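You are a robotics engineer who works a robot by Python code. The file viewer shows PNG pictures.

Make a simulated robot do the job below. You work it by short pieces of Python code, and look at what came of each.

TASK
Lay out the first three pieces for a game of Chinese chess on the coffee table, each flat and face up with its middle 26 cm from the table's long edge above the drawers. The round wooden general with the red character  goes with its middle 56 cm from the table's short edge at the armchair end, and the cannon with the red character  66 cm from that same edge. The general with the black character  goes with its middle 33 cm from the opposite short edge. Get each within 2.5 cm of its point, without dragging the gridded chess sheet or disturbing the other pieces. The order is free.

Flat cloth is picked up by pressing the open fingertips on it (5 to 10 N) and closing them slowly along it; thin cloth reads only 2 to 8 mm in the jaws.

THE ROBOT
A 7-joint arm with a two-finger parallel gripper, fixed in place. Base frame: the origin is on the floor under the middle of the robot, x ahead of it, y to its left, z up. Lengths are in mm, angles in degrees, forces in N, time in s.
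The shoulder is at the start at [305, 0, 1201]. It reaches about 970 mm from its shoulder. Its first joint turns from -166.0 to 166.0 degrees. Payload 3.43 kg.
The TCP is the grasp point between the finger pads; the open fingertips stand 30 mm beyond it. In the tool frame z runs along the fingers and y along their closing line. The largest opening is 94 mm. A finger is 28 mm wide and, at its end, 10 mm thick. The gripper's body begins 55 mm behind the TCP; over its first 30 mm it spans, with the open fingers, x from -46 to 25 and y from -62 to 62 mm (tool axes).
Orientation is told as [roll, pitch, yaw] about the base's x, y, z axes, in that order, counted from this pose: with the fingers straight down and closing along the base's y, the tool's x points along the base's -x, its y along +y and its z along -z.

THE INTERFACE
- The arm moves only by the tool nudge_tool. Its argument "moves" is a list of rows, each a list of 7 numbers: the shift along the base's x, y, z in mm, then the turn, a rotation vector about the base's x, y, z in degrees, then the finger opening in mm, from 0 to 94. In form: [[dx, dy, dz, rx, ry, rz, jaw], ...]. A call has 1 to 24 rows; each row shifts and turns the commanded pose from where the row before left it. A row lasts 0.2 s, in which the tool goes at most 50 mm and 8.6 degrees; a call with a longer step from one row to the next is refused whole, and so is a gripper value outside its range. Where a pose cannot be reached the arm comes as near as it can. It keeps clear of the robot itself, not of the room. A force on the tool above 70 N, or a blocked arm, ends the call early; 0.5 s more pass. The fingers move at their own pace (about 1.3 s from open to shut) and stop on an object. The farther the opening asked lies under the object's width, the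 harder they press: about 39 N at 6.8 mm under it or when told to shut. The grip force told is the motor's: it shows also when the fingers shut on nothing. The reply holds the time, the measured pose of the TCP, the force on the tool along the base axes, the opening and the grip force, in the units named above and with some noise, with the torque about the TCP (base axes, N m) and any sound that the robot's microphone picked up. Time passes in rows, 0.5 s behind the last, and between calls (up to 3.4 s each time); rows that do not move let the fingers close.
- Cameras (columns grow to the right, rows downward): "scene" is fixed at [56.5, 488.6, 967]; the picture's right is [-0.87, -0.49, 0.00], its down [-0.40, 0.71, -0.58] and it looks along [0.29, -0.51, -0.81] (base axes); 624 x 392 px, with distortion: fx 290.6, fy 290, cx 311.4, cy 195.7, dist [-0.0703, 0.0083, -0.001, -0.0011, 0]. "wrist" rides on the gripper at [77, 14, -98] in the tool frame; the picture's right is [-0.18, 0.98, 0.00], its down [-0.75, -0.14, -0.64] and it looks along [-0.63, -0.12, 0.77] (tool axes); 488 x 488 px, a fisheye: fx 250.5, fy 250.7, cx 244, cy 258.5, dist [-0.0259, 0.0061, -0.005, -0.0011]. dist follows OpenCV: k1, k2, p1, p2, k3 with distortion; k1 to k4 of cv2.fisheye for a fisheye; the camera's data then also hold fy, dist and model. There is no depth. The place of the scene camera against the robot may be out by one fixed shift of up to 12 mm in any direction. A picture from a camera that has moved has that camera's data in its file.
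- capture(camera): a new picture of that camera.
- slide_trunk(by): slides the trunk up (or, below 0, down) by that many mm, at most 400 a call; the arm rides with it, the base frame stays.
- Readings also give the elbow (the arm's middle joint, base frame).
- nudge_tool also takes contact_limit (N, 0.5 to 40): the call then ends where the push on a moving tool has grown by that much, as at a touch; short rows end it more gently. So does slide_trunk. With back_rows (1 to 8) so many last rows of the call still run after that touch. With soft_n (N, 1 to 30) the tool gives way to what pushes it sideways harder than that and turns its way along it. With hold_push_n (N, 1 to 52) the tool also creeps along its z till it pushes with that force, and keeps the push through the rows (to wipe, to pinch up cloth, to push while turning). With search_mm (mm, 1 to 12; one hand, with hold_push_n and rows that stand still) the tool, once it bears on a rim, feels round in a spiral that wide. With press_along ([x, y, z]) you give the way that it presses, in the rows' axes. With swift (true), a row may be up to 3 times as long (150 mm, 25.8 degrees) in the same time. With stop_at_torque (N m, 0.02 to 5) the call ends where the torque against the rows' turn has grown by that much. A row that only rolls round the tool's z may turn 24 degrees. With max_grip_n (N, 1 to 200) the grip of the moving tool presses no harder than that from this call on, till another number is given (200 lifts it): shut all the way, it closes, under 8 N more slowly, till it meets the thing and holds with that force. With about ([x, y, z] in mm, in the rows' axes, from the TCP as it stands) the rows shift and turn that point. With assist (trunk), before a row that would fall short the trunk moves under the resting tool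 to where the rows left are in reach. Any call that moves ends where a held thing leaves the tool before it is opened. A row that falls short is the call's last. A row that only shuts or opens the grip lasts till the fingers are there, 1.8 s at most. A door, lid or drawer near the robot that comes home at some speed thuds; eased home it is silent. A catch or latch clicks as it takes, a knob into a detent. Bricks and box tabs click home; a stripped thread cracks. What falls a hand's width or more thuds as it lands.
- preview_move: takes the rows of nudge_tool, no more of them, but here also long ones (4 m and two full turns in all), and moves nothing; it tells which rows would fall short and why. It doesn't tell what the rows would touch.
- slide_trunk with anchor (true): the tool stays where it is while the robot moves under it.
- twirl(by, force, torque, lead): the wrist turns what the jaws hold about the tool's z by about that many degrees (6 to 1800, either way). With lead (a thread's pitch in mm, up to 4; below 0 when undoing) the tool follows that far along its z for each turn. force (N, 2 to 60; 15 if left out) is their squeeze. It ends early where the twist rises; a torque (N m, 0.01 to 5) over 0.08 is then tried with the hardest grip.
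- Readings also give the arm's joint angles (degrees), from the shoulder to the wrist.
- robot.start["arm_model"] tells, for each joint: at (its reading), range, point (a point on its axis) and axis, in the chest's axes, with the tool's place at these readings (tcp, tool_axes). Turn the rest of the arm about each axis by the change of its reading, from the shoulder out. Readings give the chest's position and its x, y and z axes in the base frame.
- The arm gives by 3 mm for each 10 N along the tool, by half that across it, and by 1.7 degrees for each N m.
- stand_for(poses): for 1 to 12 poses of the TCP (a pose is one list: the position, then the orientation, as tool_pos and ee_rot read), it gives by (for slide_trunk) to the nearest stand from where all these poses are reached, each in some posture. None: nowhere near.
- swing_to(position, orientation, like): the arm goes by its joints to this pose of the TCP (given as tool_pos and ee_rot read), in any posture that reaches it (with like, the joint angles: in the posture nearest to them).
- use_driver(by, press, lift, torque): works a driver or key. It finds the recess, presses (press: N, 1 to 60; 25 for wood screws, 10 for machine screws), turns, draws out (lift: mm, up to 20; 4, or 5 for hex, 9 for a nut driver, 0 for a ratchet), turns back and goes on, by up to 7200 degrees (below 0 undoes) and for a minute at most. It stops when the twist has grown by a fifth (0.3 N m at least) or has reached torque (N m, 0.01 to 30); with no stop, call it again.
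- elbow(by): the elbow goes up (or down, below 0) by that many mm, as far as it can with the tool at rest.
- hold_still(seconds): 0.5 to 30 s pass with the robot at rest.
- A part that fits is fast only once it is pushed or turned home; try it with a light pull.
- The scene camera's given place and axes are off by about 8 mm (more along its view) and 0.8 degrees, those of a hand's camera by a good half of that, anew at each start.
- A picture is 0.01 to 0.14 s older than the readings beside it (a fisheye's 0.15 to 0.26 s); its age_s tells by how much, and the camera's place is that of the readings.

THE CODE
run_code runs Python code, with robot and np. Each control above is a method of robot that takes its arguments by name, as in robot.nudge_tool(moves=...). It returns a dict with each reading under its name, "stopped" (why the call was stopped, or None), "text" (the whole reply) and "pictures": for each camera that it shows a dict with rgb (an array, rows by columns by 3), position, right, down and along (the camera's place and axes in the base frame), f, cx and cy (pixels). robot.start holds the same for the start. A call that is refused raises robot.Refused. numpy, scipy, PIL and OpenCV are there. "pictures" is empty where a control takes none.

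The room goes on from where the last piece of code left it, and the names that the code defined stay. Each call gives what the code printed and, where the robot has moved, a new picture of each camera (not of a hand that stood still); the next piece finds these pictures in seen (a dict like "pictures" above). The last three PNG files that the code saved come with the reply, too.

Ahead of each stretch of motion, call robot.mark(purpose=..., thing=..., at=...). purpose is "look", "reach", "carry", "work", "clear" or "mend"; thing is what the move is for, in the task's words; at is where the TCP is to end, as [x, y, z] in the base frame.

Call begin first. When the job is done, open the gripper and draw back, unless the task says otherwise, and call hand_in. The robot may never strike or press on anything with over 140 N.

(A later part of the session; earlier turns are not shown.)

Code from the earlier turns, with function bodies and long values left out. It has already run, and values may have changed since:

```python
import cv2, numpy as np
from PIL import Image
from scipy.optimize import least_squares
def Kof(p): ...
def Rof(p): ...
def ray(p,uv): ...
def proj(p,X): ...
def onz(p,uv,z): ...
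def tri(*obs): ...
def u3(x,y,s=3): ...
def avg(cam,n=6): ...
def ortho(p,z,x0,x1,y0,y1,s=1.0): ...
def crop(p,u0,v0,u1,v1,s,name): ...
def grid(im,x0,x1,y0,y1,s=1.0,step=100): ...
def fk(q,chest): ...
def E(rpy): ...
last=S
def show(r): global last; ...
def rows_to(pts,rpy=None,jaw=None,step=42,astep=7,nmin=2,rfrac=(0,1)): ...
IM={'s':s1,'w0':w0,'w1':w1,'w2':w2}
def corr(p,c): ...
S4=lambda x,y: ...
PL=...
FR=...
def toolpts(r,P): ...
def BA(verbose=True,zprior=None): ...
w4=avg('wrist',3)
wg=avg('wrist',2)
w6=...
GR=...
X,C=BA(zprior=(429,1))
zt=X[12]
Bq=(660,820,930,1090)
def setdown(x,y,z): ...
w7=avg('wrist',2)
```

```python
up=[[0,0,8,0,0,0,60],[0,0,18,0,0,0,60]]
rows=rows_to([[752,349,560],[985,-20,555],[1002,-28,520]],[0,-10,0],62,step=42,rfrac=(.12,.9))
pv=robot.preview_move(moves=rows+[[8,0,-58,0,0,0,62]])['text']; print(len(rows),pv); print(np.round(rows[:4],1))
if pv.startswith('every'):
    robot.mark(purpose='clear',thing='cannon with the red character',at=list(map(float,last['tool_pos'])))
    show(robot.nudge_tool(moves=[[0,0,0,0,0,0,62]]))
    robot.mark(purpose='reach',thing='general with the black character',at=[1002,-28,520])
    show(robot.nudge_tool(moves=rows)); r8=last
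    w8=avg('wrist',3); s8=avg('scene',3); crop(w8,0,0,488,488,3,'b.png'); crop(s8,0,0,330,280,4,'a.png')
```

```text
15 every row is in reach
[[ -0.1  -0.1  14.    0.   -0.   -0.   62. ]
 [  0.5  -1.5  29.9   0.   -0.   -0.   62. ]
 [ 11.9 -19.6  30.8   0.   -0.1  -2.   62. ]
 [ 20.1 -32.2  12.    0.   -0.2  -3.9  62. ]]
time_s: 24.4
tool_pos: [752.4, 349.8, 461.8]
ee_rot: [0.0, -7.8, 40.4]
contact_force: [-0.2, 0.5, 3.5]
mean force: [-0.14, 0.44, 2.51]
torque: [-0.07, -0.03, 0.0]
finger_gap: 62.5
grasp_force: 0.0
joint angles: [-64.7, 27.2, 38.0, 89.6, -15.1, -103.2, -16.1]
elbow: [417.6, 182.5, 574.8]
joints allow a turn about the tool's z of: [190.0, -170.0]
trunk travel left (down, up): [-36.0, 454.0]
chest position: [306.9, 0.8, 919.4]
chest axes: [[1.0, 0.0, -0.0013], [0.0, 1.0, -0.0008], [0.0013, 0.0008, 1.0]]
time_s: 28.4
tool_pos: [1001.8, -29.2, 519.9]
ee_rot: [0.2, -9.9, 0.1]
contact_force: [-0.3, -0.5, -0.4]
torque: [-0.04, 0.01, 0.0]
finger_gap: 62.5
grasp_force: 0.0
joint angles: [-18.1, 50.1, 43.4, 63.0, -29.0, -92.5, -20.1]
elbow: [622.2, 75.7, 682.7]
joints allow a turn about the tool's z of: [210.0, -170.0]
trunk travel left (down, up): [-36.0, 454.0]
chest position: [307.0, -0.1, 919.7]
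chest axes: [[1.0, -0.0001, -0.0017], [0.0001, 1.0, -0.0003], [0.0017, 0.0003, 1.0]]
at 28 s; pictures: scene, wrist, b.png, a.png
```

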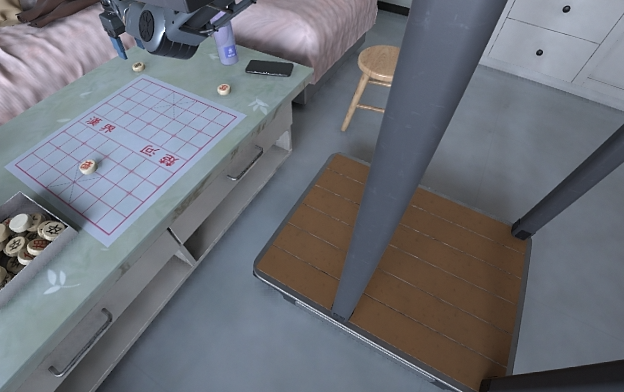

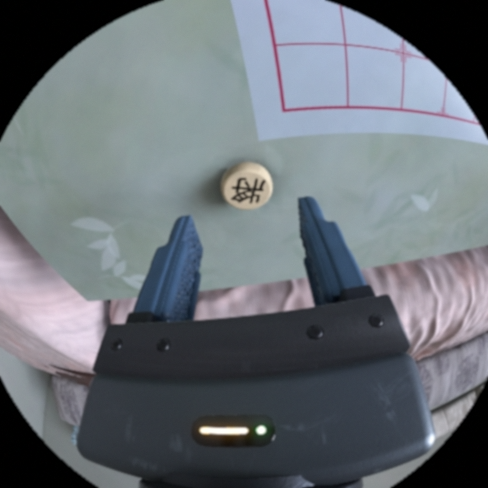

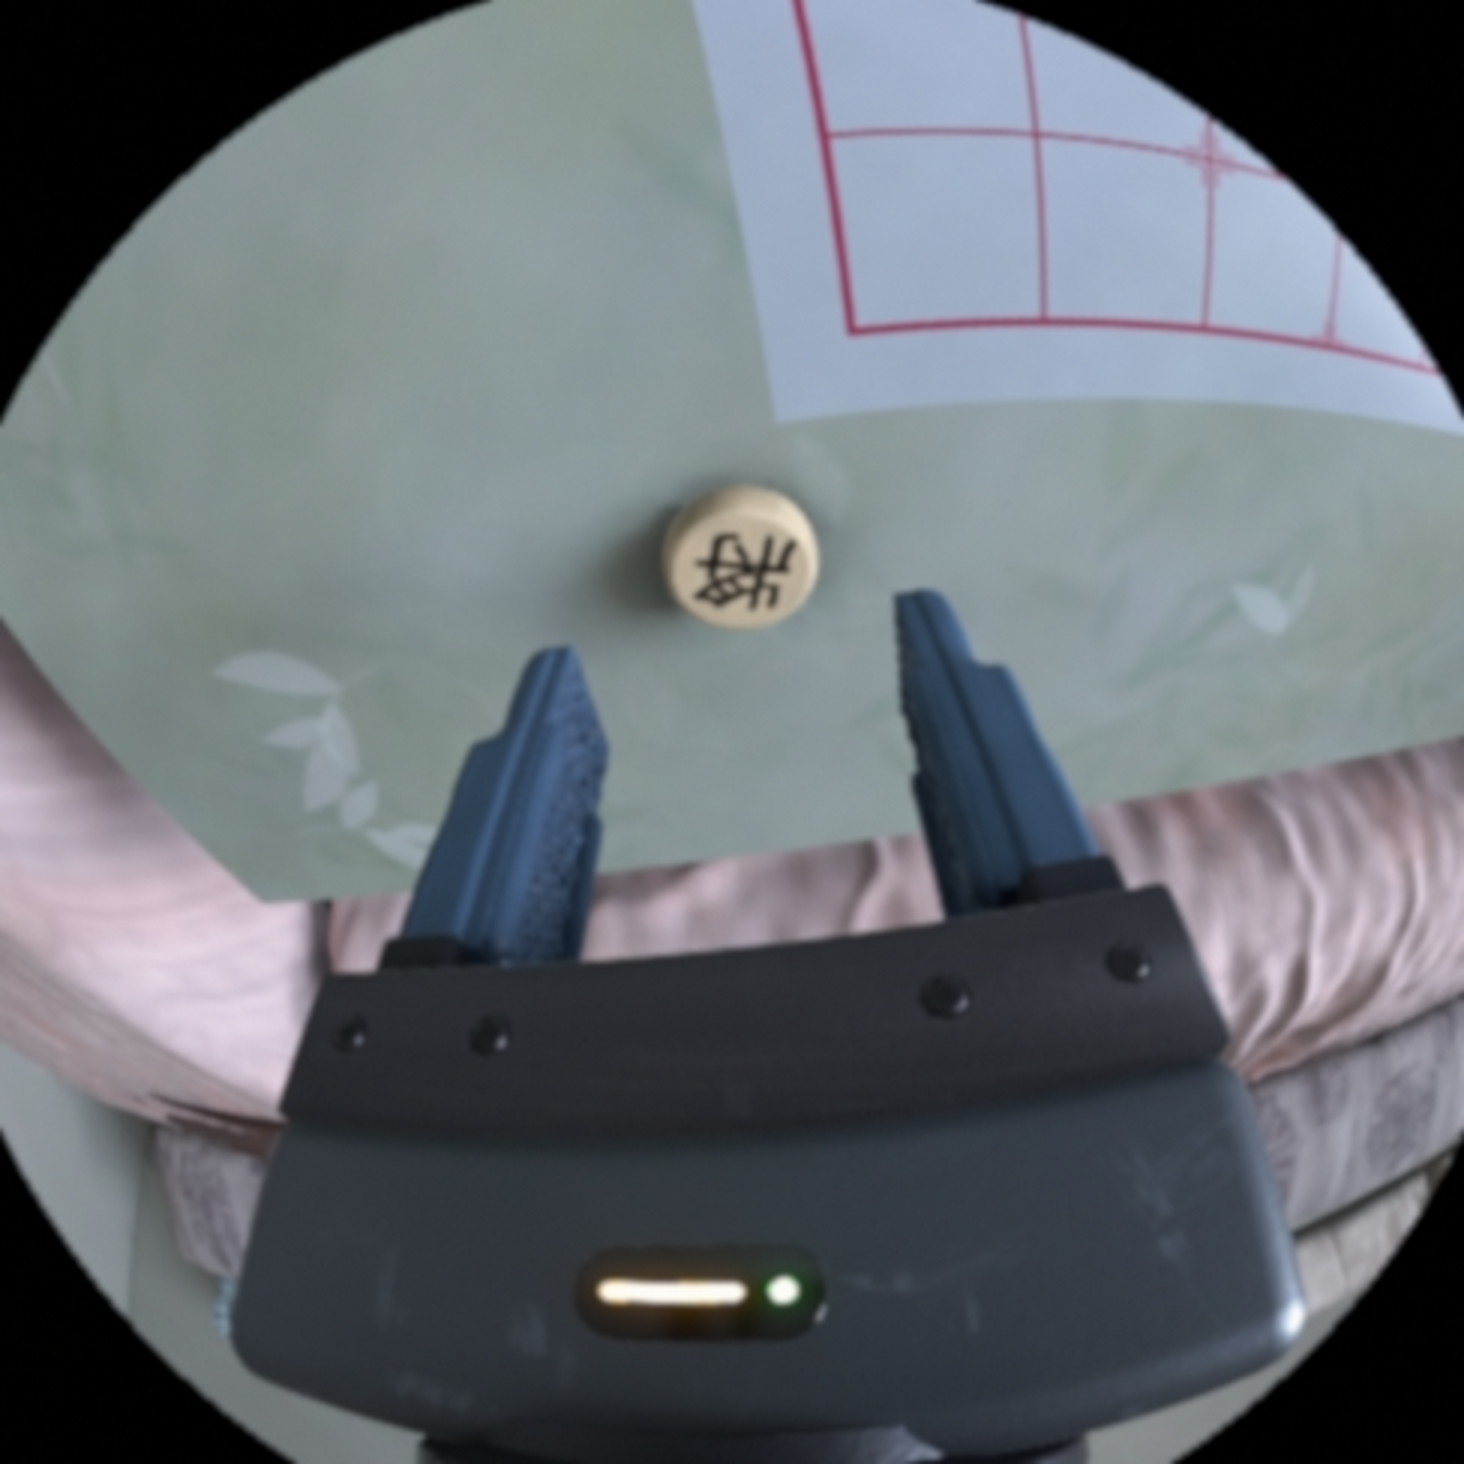

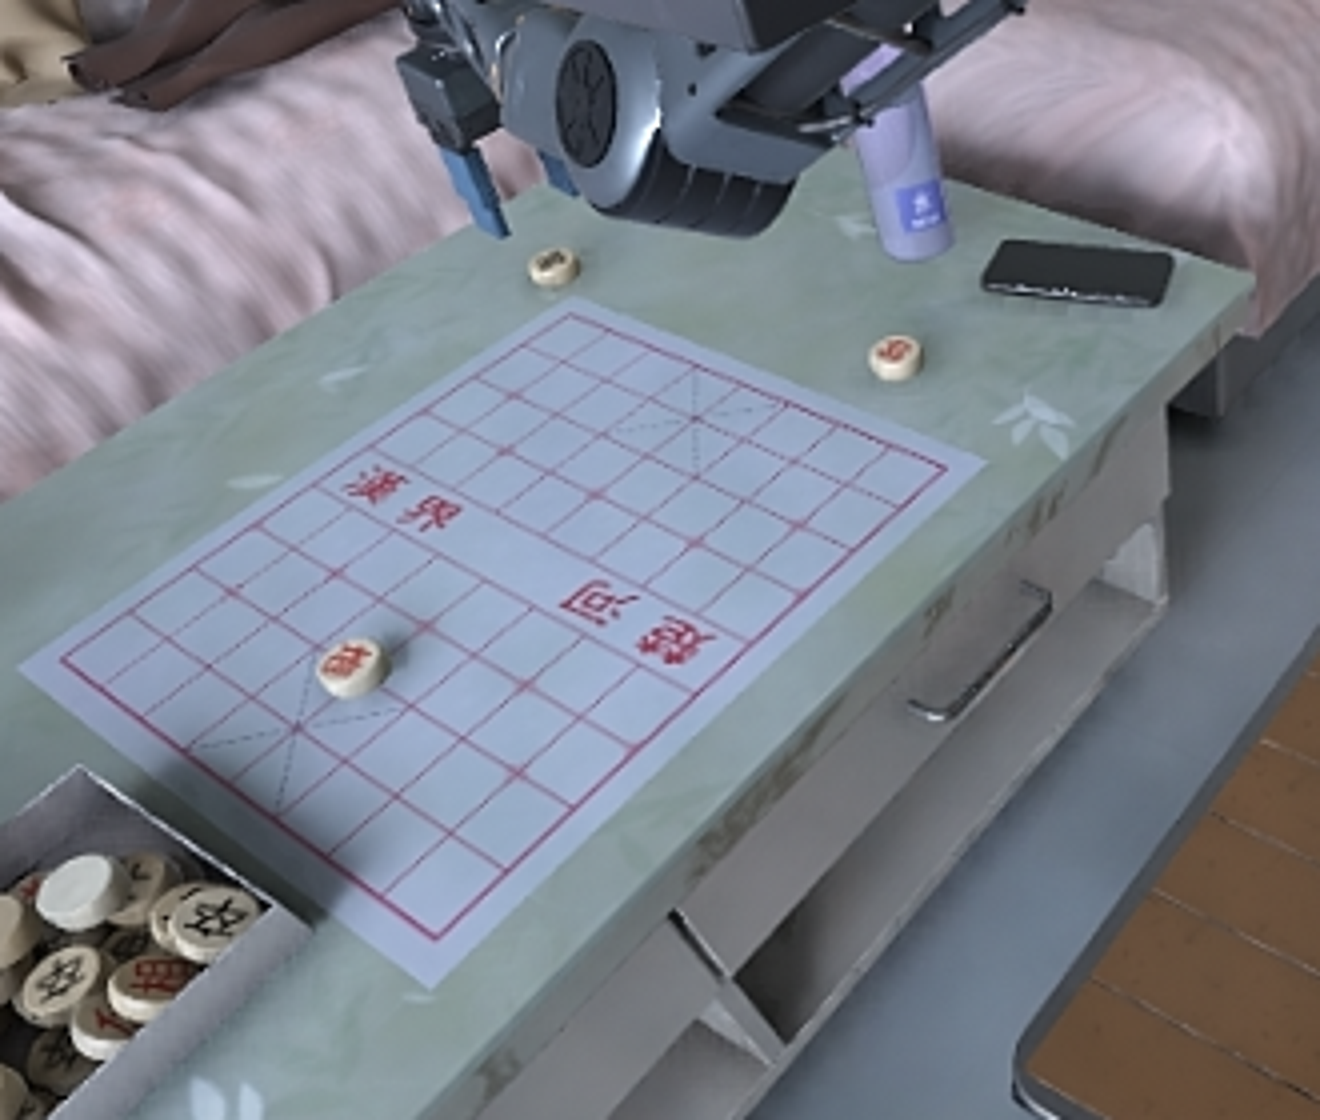

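```python
Bs=(500,1020,-60,520)
oa=ortho(C['s'],zt,*Bs,2); ob=ortho(corr(s8,X[:6]),zt,*Bs,2)
def red(o): 
    o=o.astype(np.float32); return cv2.GaussianBlur(o[...,0]-o[...,1],(0,0),3)
def sheet_shift(p,init=(0,0),excl=()):
    ob=ortho(corr(p,X[:6]),zt,*Bs,2); A=red(oa); Bm=red(ob)
    from scipy.ndimage import map_coordinates
    xs,ys=np.meshgrid(np.arange(545,965,2.),np.arange(5,455,2.)); xs=xs.ravel();ys=ys.ravel()
    a=map_coordinates(A,[(Bs[1]-xs)*2,(Bs[3]-ys)*2],order=1)
    def f(v):
        c,s=np.cos(np.radians(v[2])),np.sin(np.radians(v[2]))
        x=757+v[0]+c*(xs-757)-s*(ys-232); y=232+v[1]+s*(xs-757)+c*(ys-232)
        return map_coordinates(Bm.astype(float),[(Bs[1]-x)*2,(Bs[3]-y)*2],order=1)-a-v[3]
    return least_squares(f,[*init,0.01,0],loss='cauchy',f_scale=5).x.round(2)
print('sheet shift',sheet_shift(s8,(7,-9)))
print('cannon',onz(C['s'],[S4(346,661)],zt+14).round(1))
c8=corr(w8,X[6:12])
print('grid 8,9 now',onz(c8,[u3(852,332)],zt).round(1),'was',X[13]+8*X[16]+9*X[17]*np.radians(X[15]),X[14]-9*X[17]+8*X[16]*np.radians(X[15]))
print('right edge',onz(c8,[u3(0,620),u3(130,785),u3(262,902)],zt).round(1))
Image.fromarray(np.hstack([oa,ob])).resize((1740,780)).save('a.png')
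Bq=(950,1070,-90,30)
Image.fromarray(grid(ortho(c8,442,*Bq,6),*Bq,6,10)).save('b.png')
```

```text
sheet shift [ 6.02 -8.7  -0.82 -0.1 ]
cannon [[765.9 344.2 442. ]]
grid 8,9 now [[959.9   6.5 428. ]] was 957.1004632785538 17.858348441287955
right edge [[ 952.2 -323.1  428. ]
 [1059.1 -327.5  428. ]
 [1163.4 -319.   428. ]]
at 28 s; pictures: a.png, b.png
```

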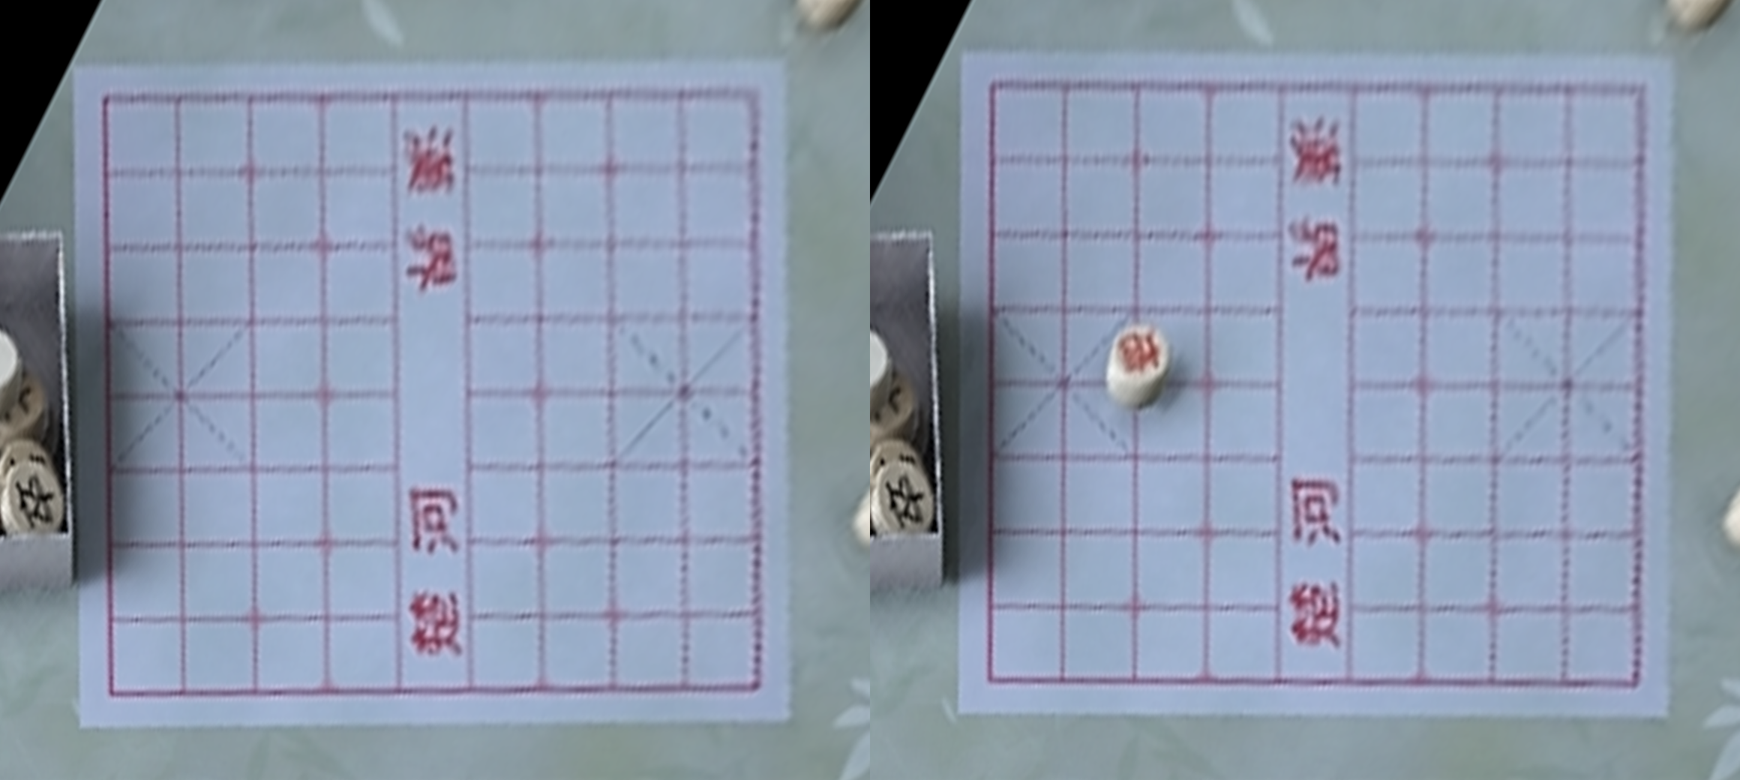

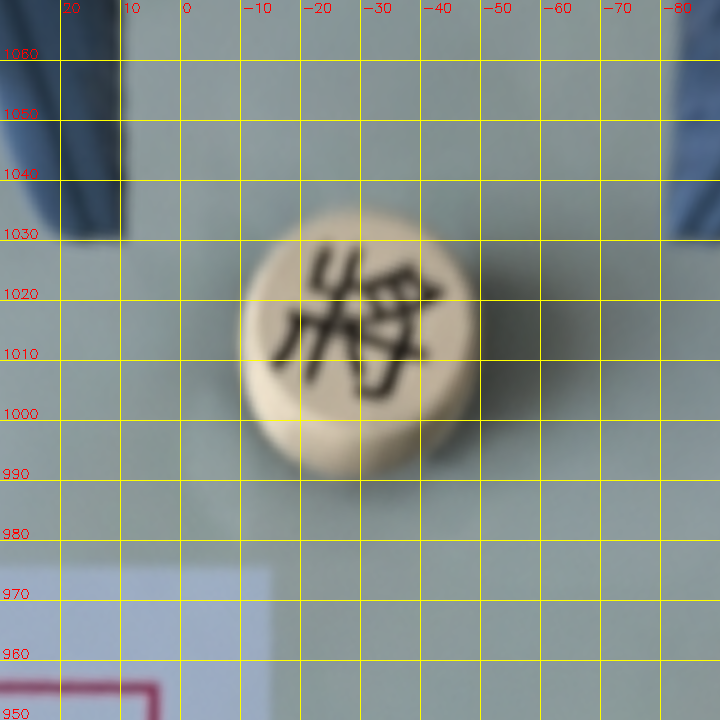

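```python
for ln in (6,8,10):
    tg=[1015.5-26*np.sin(np.radians(ln)),-30,433+30*np.cos(np.radians(ln))+14*np.sin(np.radians(ln))]
    rows=rows_to([[tg[0]-1,tg[1],492],tg],[0,-ln,0],62,step=11,rfrac=(0,.6))
    pv=robot.preview_move(moves=rows)['text']; print(ln,np.round(tg,1),len(rows),pv)
    if pv.startswith('every') and robot.preview_move(moves=rows+[[5,0,0,0,0,0,62]])['text'].startswith('every'): break
else: raise SystemExit('no reach')
robot.mark(purpose='reach',thing='general with the black character',at=[float(v) for v in tg])
show(robot.nudge_tool(moves=rows))
w9=avg('wrist',2); crop(w9,130,130,370,330,5,'a.png')
```

```text
6 [1012.8  -30.   464.3] 7 every row is in reach
time_s: 30.9
tool_pos: [1013.5, -30.8, 463.7]
ee_rot: [-0.2, -6.1, -0.4]
contact_force: [0.3, -0.6, 0.0]
torque: [-0.01, 0.0, 0.02]
finger_gap: 62.5
grasp_force: 0.0
joint angles: [-12.8, 52.8, 42.0, 46.2, -30.7, -84.5, -15.8]
elbow: [641.6, 46.6, 701.4]
joints allow a turn about the tool's z of: [200.0, -170.0]
trunk travel left (down, up): [-36.0, 454.0]
chest position: [307.0, -0.1, 919.7]
chest axes: [[1.0, 0.0, -0.0018], [0.0, 1.0, -0.0002], [0.0018, 0.0002, 1.0]]
at 31 s; pictures: scene, wrist, a.png
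```

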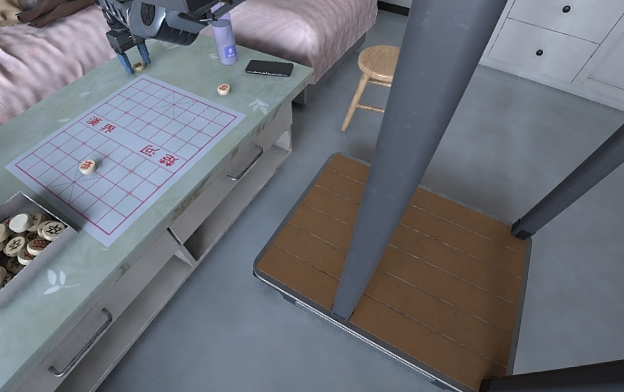

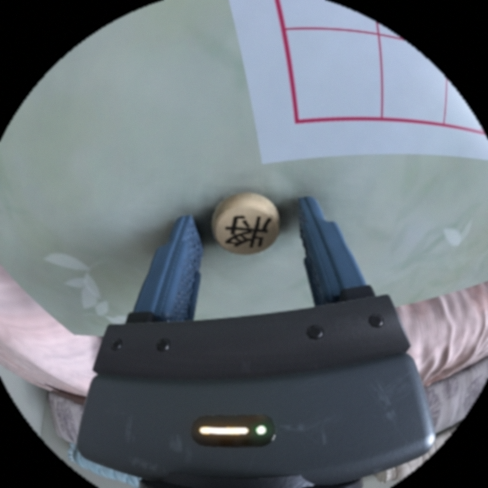

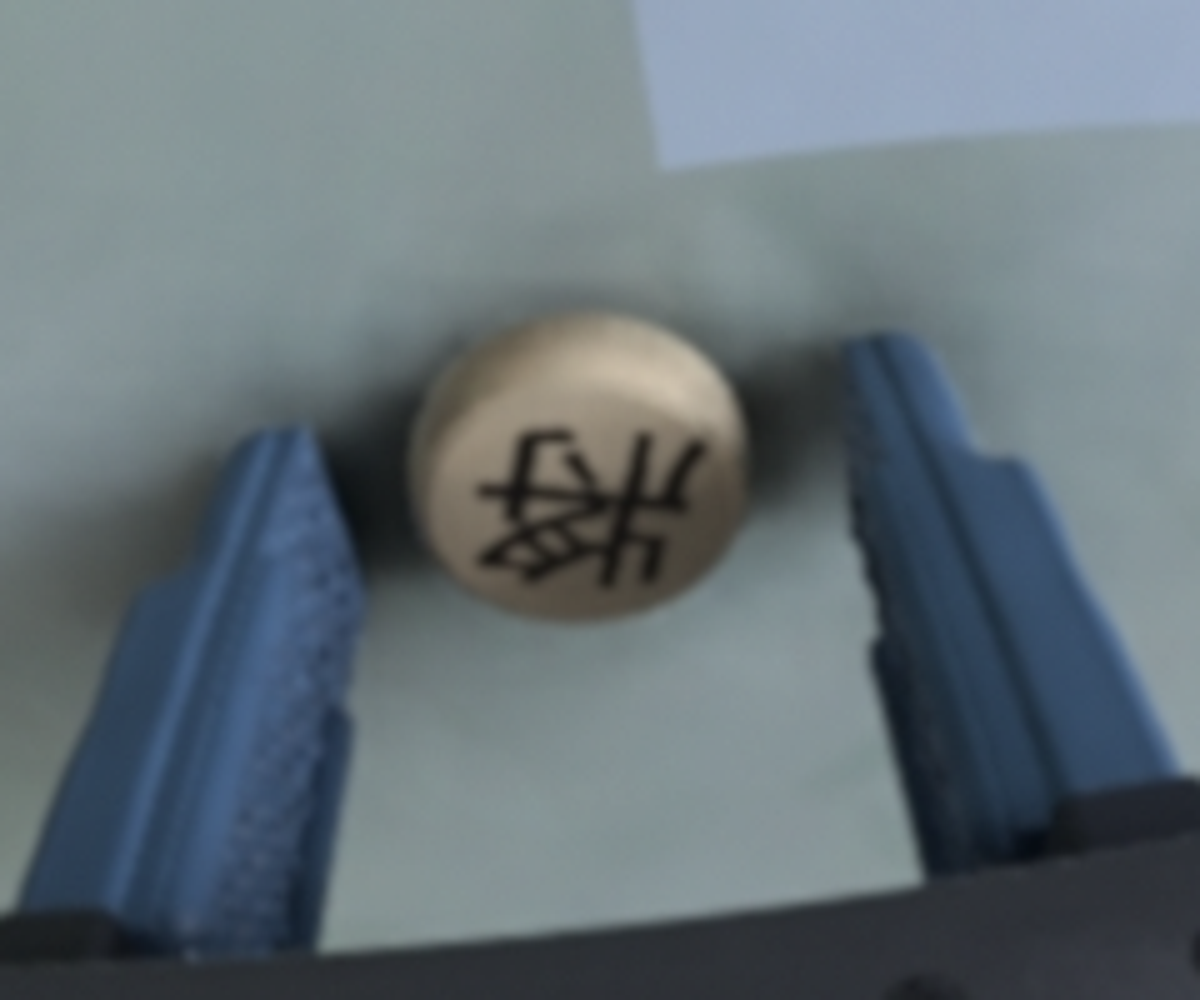

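```python
from scipy.ndimage import map_coordinates
from scipy.optimize import minimize
def gridpts():
    P=[]
    for j in range(10): P+=[(i,j) for i in np.arange(0,8.01,.05)]
    for i in range(9): P+=[(i,j) for j in np.arange(0,9.01,.05) if i in(0,8) or not 4<j<5]
    return np.array(P)
GP=gridpts()
def fitgrid(w,sh):
    c=corr(w,X[6:12]); im=w['rgb'].astype(float); rd=(im[...,0]-im[...,1])/(im.sum(2)+30)
    def pts(v):
        a=(GP[:,0]-4)*X[16]; b=-(GP[:,1]-4.5)*X[17]; t=np.radians(X[15]+v[2])
        return np.c_[757+v[0]+np.cos(t)*a-np.sin(t)*b,231.8+v[1]+np.sin(t)*a+np.cos(t)*b,np.full(len(a),428+v[3])]
    v=np.array([*sh,0.]); uv=proj(c,pts(v))
    m=(np.hypot(uv[:,0]-244,uv[:,1]-258)<250)&(uv[:,1]>4)&(uv[:,0]>4)&(uv[:,0]<440)&((uv[:,1]<185)|((uv[:,0]<135)&(uv[:,1]<290)))
    for sg in (4,2,1):
        g=cv2.GaussianBlur(rd,(0,0),sg)
        f=lambda v:-1e3*map_coordinates(g,proj(c,pts(v)[m])[:,::-1].T,order=1).mean()
        v=minimize(f,v,method='Nelder-Mead',options=dict(initial_simplex=np.vstack([v,v+np.diag([1,1,.2,1])]),xatol=.01,maxiter=2000)).x
    return v.round(2),m.sum()
print('w6',fitgrid(w6,(0,0,0)),'w7',fitgrid(w7,(0,0,0)),'w8',fitgrid(w8,(6,-8.7,-.8)),'w9',fitgrid(w9,(6,-8.7,-.8)))
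```

```text
w6 (array([ 0.35, -1.59,  0.26, -0.22]), np.int64(878)) w7 (array([ 0.19,  0.41, -0.31, -1.86]), np.int64(585)) w8 (array([ 5.72, -8.48, -0.93,  1.21]), np.int64(167)) w9 (array([ 6.89, -9.07, -1.14, -0.53]), np.int64(94))
at 31 s; pictures: none, as the robot has not moved
```

```python
path=[[1012,-30,530],[754,12,530],[754,12,485]]
pv=robot.preview_move(moves=rows_to(path,[0,-6,0],0,step=36)+[[0,0,-20,0,0,0,0]])['text']; print(pv)
if pv.startswith('every'):
    show(robot.nudge_tool(moves=[[0,0,0,0,0,0,0]],max_grip_n=15)); rg=last
    wg=avg('wrist',2); crop(wg,130,130,370,330,4,'a.png')
    if 33<last['finger_gap']<44:
        rows=rows_to(path,[0,-6,0],0,step=36)
        robot.mark(purpose='carry',thing='general with the black character',at=[754,12,485])
        show(robot.nudge_tool(moves=rows)); r10=last
        w10=avg('wrist',3); crop(w10,0,0,488,488,3,'b.png')
```

```text
every row is in reach
time_s: 32.9
tool_pos: [1013.3, -30.9, 464.1]
ee_rot: [-0.2, -6.0, -0.4]
contact_force: [0.4, 0.3, 1.9]
mean force: [-0.2, 0.19, 0.29]
torque: [-0.02, 0.0, 0.01]
finger_gap: 39.6
grasp_force: 13.6
joint angles: [-12.7, 52.9, 41.9, 46.1, -30.7, -84.6, -15.8]
elbow: [642.5, 48.5, 699.8]
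joints allow a turn about the tool's z of: [200.0, -170.0]
trunk travel left (down, up): [-36.0, 454.0]
chest position: [307.0, -0.1, 919.8]
chest axes: [[1.0, 0.0, -0.0017], [0.0, 1.0, -0.0002], [0.0017, 0.0002, 1.0]]
time_s: 35.7
tool_pos: [754.5, 13.0, 486.4]
ee_rot: [0.0, -6.2, 0.1]
contact_force: [0.0, -0.2, -1.1]
torque: [0.0, 0.0, -0.02]
finger_gap: 39.6
grasp_force: 14.1
joint angles: [-61.4, 23.7, 74.1, 113.5, -23.2, -112.0, -23.0]
elbow: [422.0, 132.1, 555.7]
joints allow a turn about the tool's z of: [120.0, -160.0]
trunk travel left (down, up): [-36.0, 454.0]
chest position: [306.7, 0.1, 919.7]
chest axes: [[1.0, 0.0, -0.0014], [0.0, 1.0, -0.0004], [0.0014, 0.0004, 1.0]]
at 36 s; pictures: scene, wrist, a.png, b.png
```

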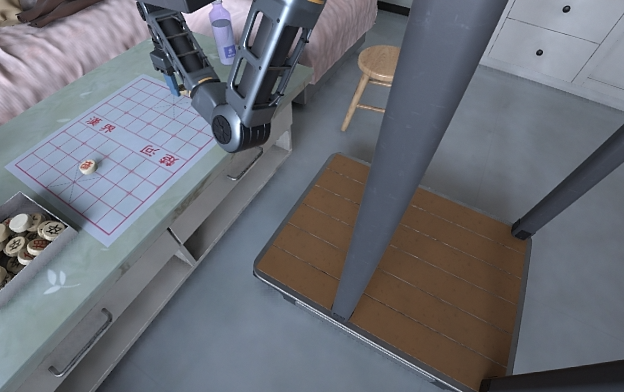

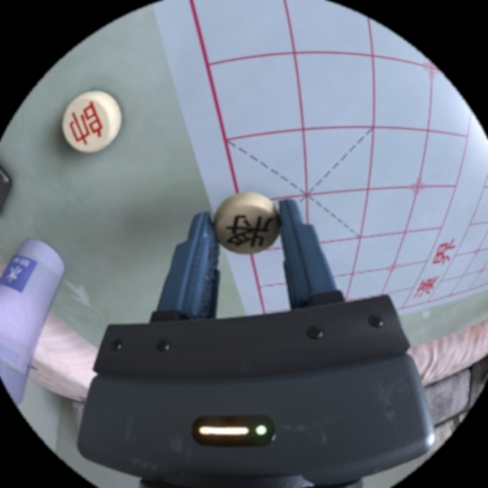

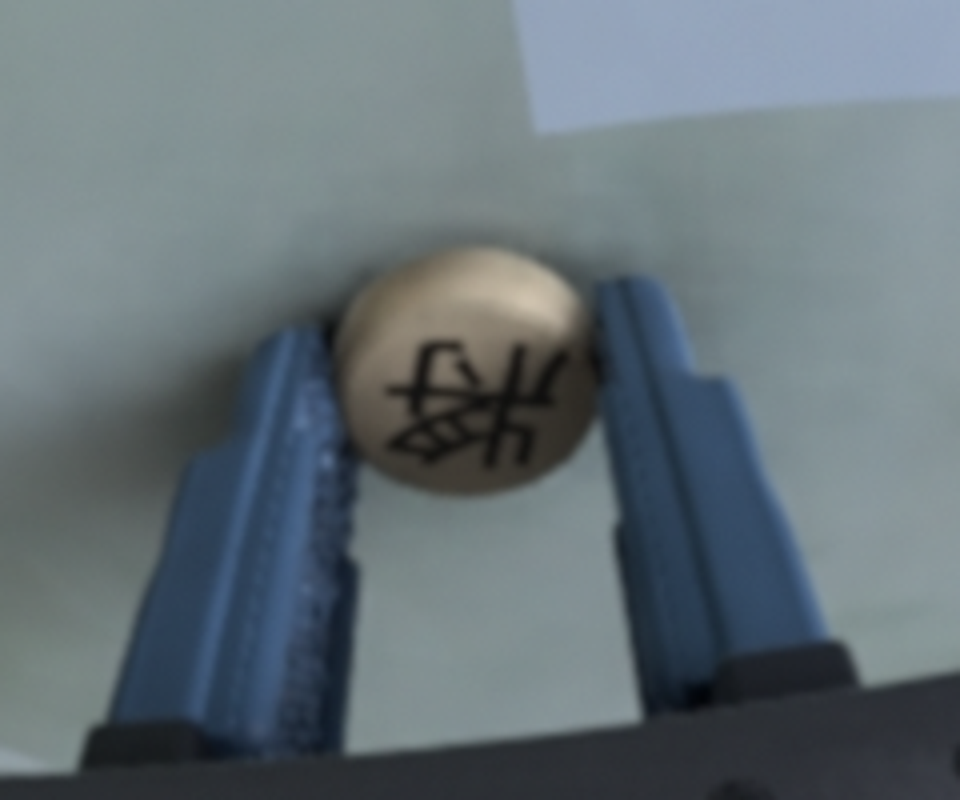

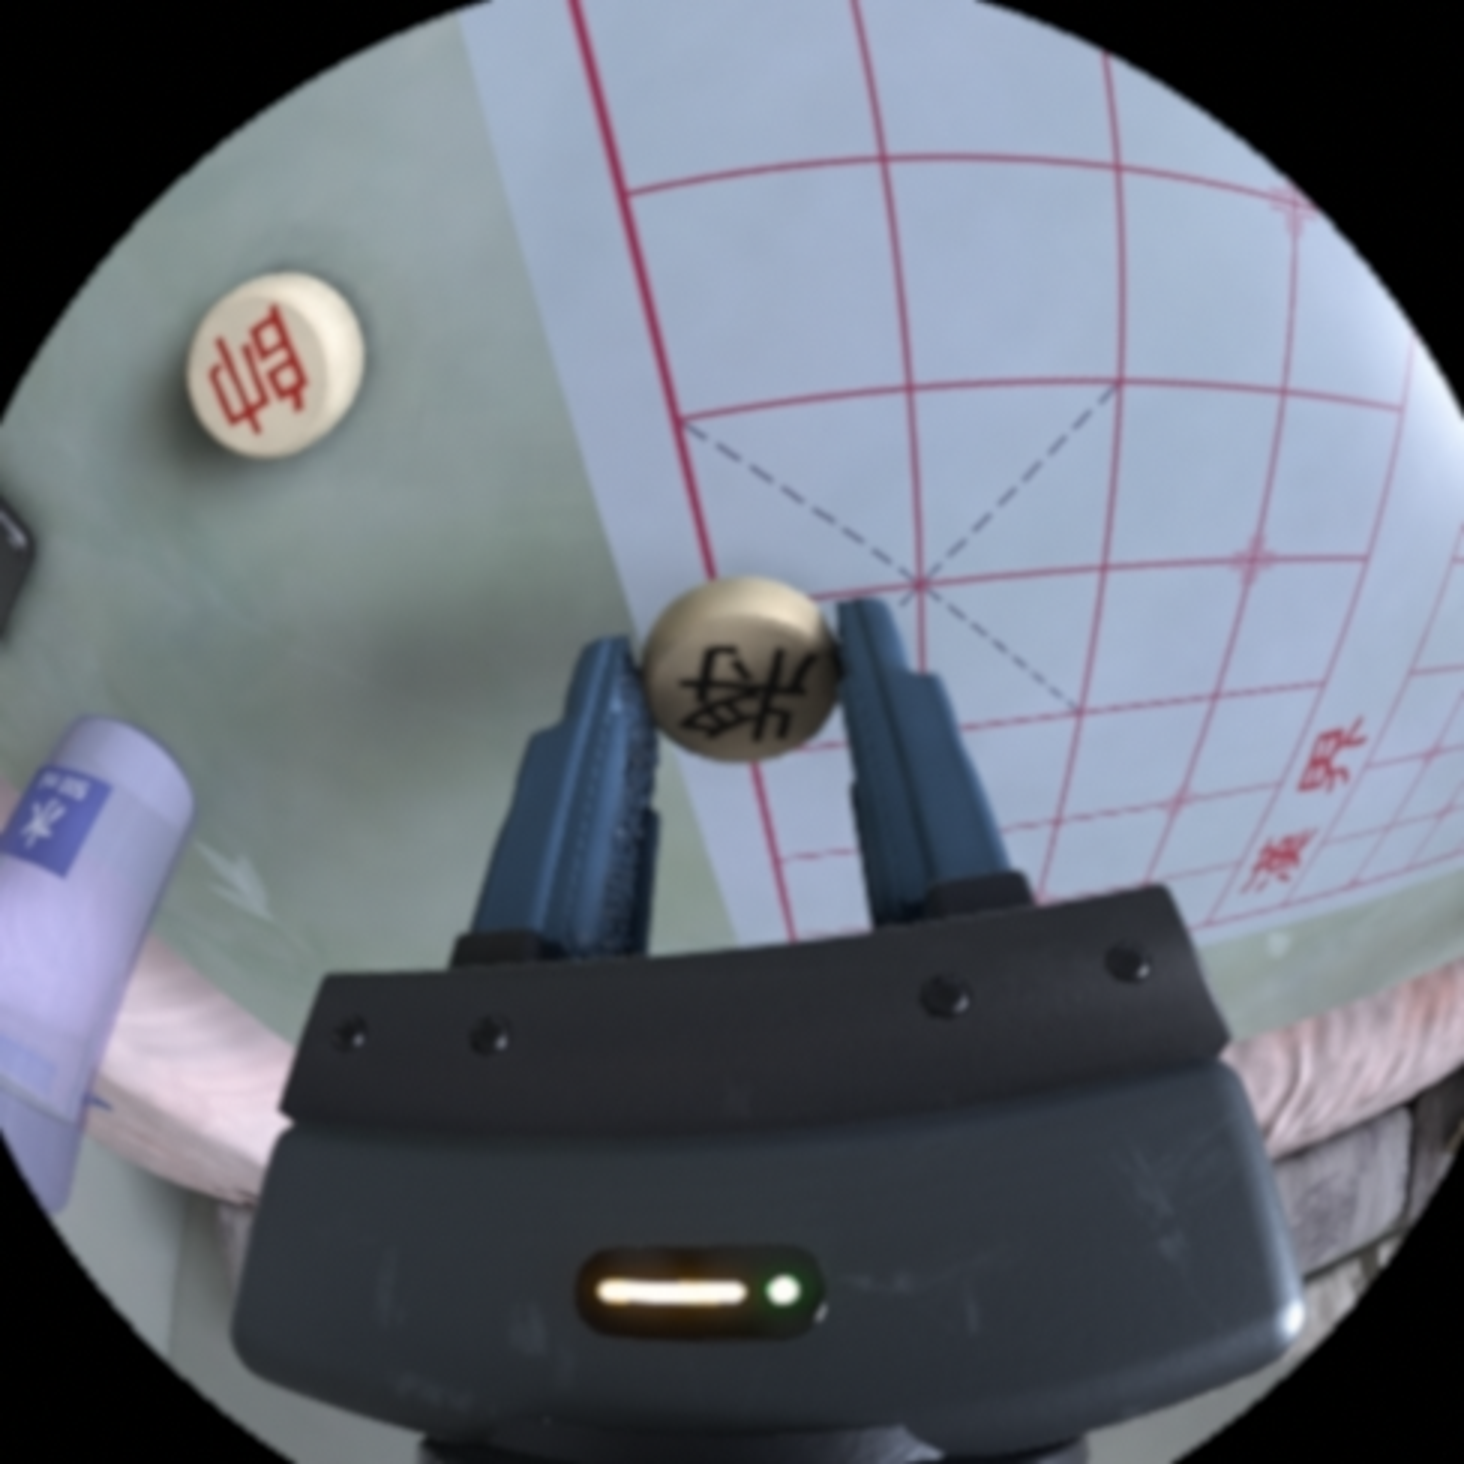

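```python
def refresh(n=6):
    global last
    rs=[robot.capture(camera='wrist') for _ in range(n)]
    if 'tool_pos' in rs[0]:
        last=dict(last); last['tool_pos']=np.mean([r['tool_pos'] for r in rs],0); last['ee_rot']=np.mean([r['ee_rot'] for r in rs],0)
        print('mean pose',last['tool_pos'].round(1),last['ee_rot'].round(1),np.mean([r['contact_force'] for r in rs],0).round(1))
refresh()
c10=corr(w10,X[6:12]); print(fitgrid(w10,(6,-8.7,-.8)))
Bq=(610,730,-130,-10)
Image.fromarray(grid(ortho(c10,444,*Bq,6),*Bq,6,10)).save('b.png')
robot.mark(purpose='carry',thing='general with the black character',at=[754.5,13,465.2])
show(setdown(754.5,13,465.2)); refresh()
w11=avg('wrist',2); crop(w11,130,130,370,330,4,'a.png'); print(fitgrid(w11,(6,-8.7,-.8)))
```

```text
(array([ 6.39, -7.04, -1.02, -3.17]), np.int64(278))
time_s: 37.4
tool_pos: [753.7, 12.8, 464.6]
ee_rot: [-0.1, -6.1, 0.2]
contact_force: [-0.3, -0.2, 2.0]
torque: [0.01, -0.03, 0.02]
finger_gap: 39.6
grasp_force: 13.7
joint angles: [-63.1, 22.0, 75.7, 111.4, -21.3, -109.3, -21.2]
elbow: [410.6, 128.2, 550.4]
joints allow a turn about the tool's z of: [130.0, -170.0]
trunk travel left (down, up): [-36.0, 454.0]
chest position: [306.7, 0.1, 919.8]
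chest axes: [[1.0, 0.0, -0.0014], [0.0, 1.0, -0.0004], [0.0014, 0.0004, 1.0]]
(array([ 6.69, -9.52, -1.  , -0.75]), np.int64(210))
at 37 s; pictures: scene, wrist, b.png, a.png
```

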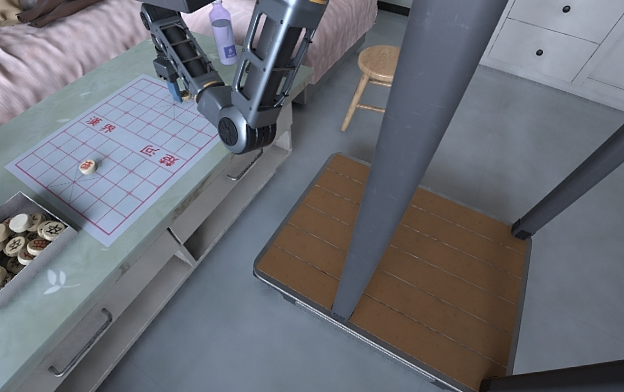

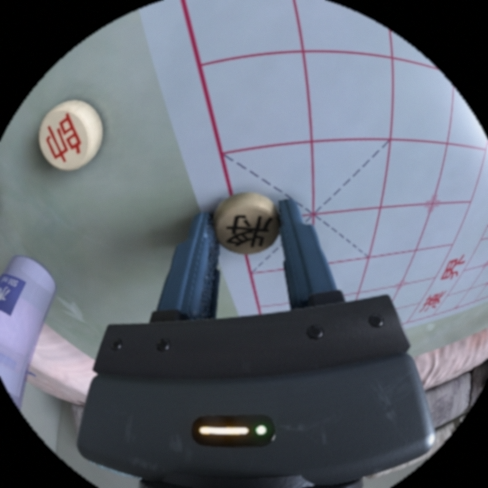

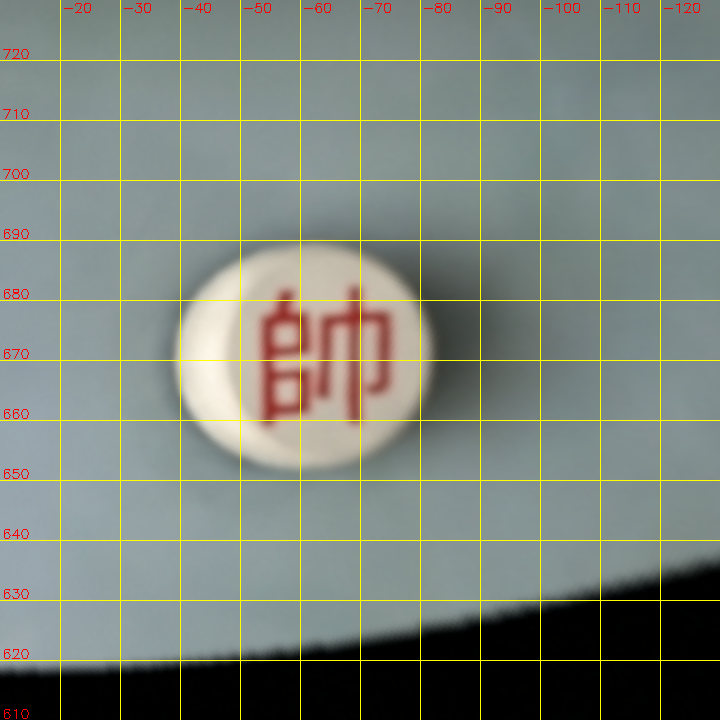

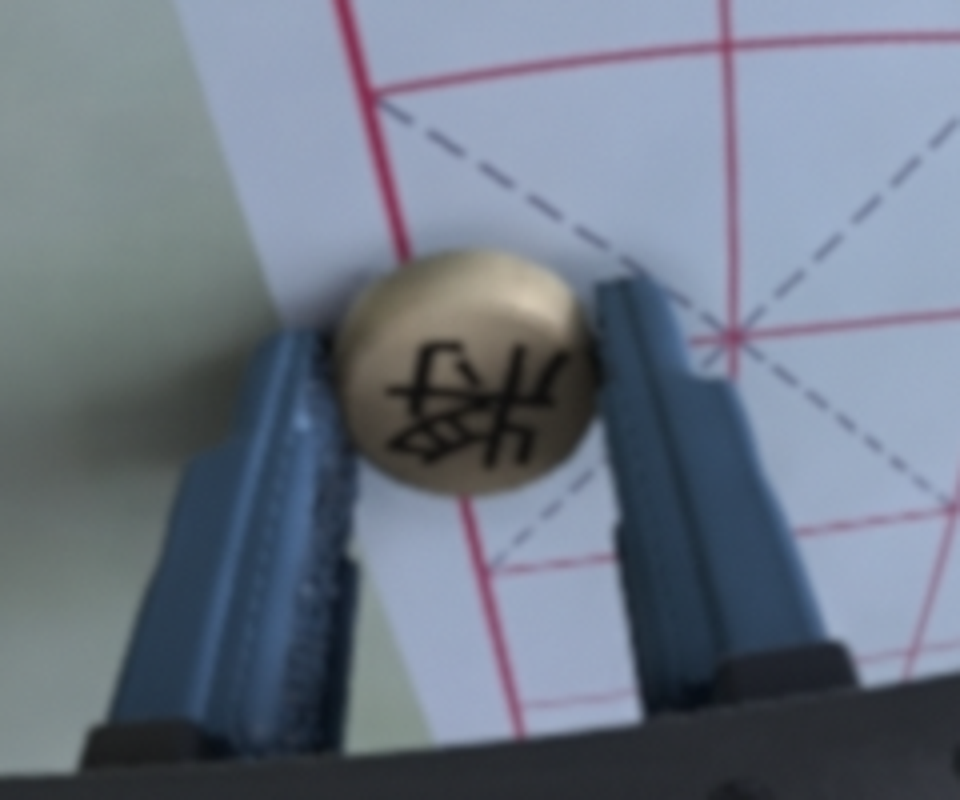

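```python
for ln,yw in ((0,0),(4,0),(6,0),(0,30),(6,20)):
    rows=rows_to([[753.5,13,518],[672,-63,515],[671-26*np.sin(np.radians(ln)),-65,496]],[0,-ln,yw],62,step=24,rfrac=(.25,1))
    print(ln,yw,len(rows),robot.preview_move(moves=rows+[[0,0,-32,0,0,0,62]])['text'])
    print('   ',robot.preview_move(moves=rows+[[0,0,-32,0,0,0,62],[0,0,55,0,0,0,0],[40,300,25,0,0,(88-yw)*.6,0],[46,210,0,0,0,(88-yw)*.4,0],[0,0,-80,0,0,0,0]])['text'])
```

```text
0 0 9 every row is in reach
    every row is in reach
4 0 9 every row is in reach
    every row is in reach
6 0 9 every row is in reach
    every row is in reach
0 30 9 every row is in reach
    every row is in reach
6 20 9 every row is in reach
    every row is in reach
at 37 s; pictures: scene, wrist
```

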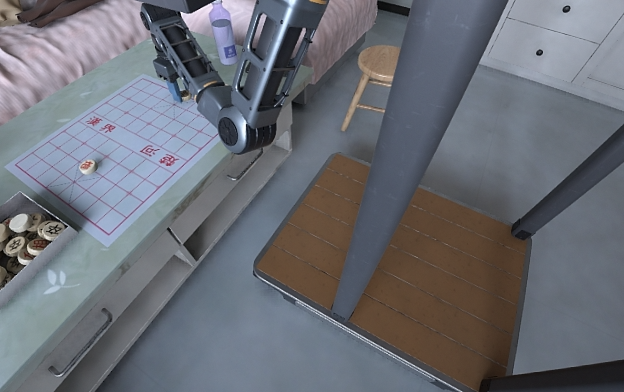

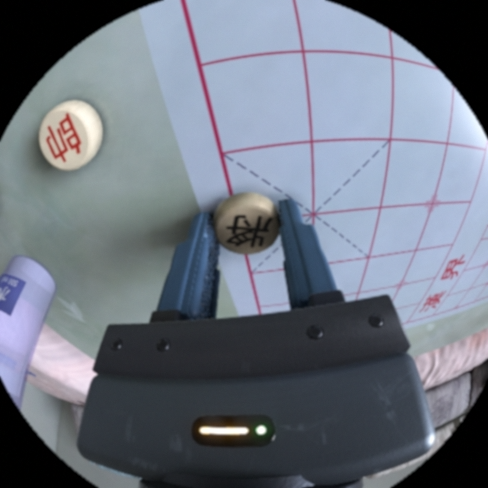

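```python
robot.mark(purpose='clear',thing='general with the black character',at=[753.7,12.8,465.8])
show(robot.nudge_tool(moves=[[0,0,1.2,0,0,0,50],[0,0,0,0,0,0,50]]))
if last['finger_gap']>46:
    rows=rows_to([[753.5,13,522],[672,-63,518],[669,-65,496]],[0,-4,0],62,step=24,rfrac=(.25,1))
    rows[0][6]=50.
    robot.mark(purpose='reach',thing='general with the red character',at=[669,-65,496])
    show(robot.nudge_tool(moves=rows))
    w12=avg('wrist',4); c12=corr(w12,X[6:12]); crop(w12,0,0,488,488,3,'a.png')
    Image.fromarray(grid(ortho(c12,444,*Bq,6),*Bq,6,10)).save('b.png'); print(fitgrid(w12,(6,-8.7,-.8)))
```

```text
time_s: 38.1
tool_pos: [754.1, 12.8, 464.9]
ee_rot: [-0.2, -6.1, 0.1]
contact_force: [0.4, 0.0, 0.1]
torque: [-0.02, 0.01, -0.02]
finger_gap: 50.3
grasp_force: 0.0
joint angles: [-62.9, 22.1, 75.5, 111.4, -21.4, -109.4, -21.3]
elbow: [413.0, 125.7, 550.5]
joints allow a turn about the tool's z of: [130.0, -170.0]
trunk travel left (down, up): [-36.0, 454.0]
chest position: [306.7, 0.1, 919.7]
chest axes: [[1.0, 0.0, -0.0014], [0.0, 1.0, -0.0004], [0.0014, 0.0004, 1.0]]
time_s: 40.3
tool_pos: [669.1, -65.9, 496.1]
ee_rot: [0.2, -4.2, 0.2]
contact_force: [-0.7, 0.2, -0.5]
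torque: [-0.01, 0.0, -0.02]
finger_gap: 62.6
grasp_force: 0.1
joint angles: [-65.9, 36.2, 100.4, 126.0, -35.2, -110.5, -53.2]
elbow: [437.8, 196.1, 588.3]
joints allow a turn about the tool's z of: [70.0, -120.0]
trunk travel left (down, up): [-36.0, 454.0]
chest position: [306.7, 0.1, 919.5]
chest axes: [[1.0, -0.0001, -0.0014], [0.0001, 1.0, -0.0004], [0.0014, 0.0004, 1.0]]
(array([  5.83, -11.07,  -1.38,  -3.94]), np.int64(173))
at 40 s; pictures: scene, wrist, a.png, b.png
```

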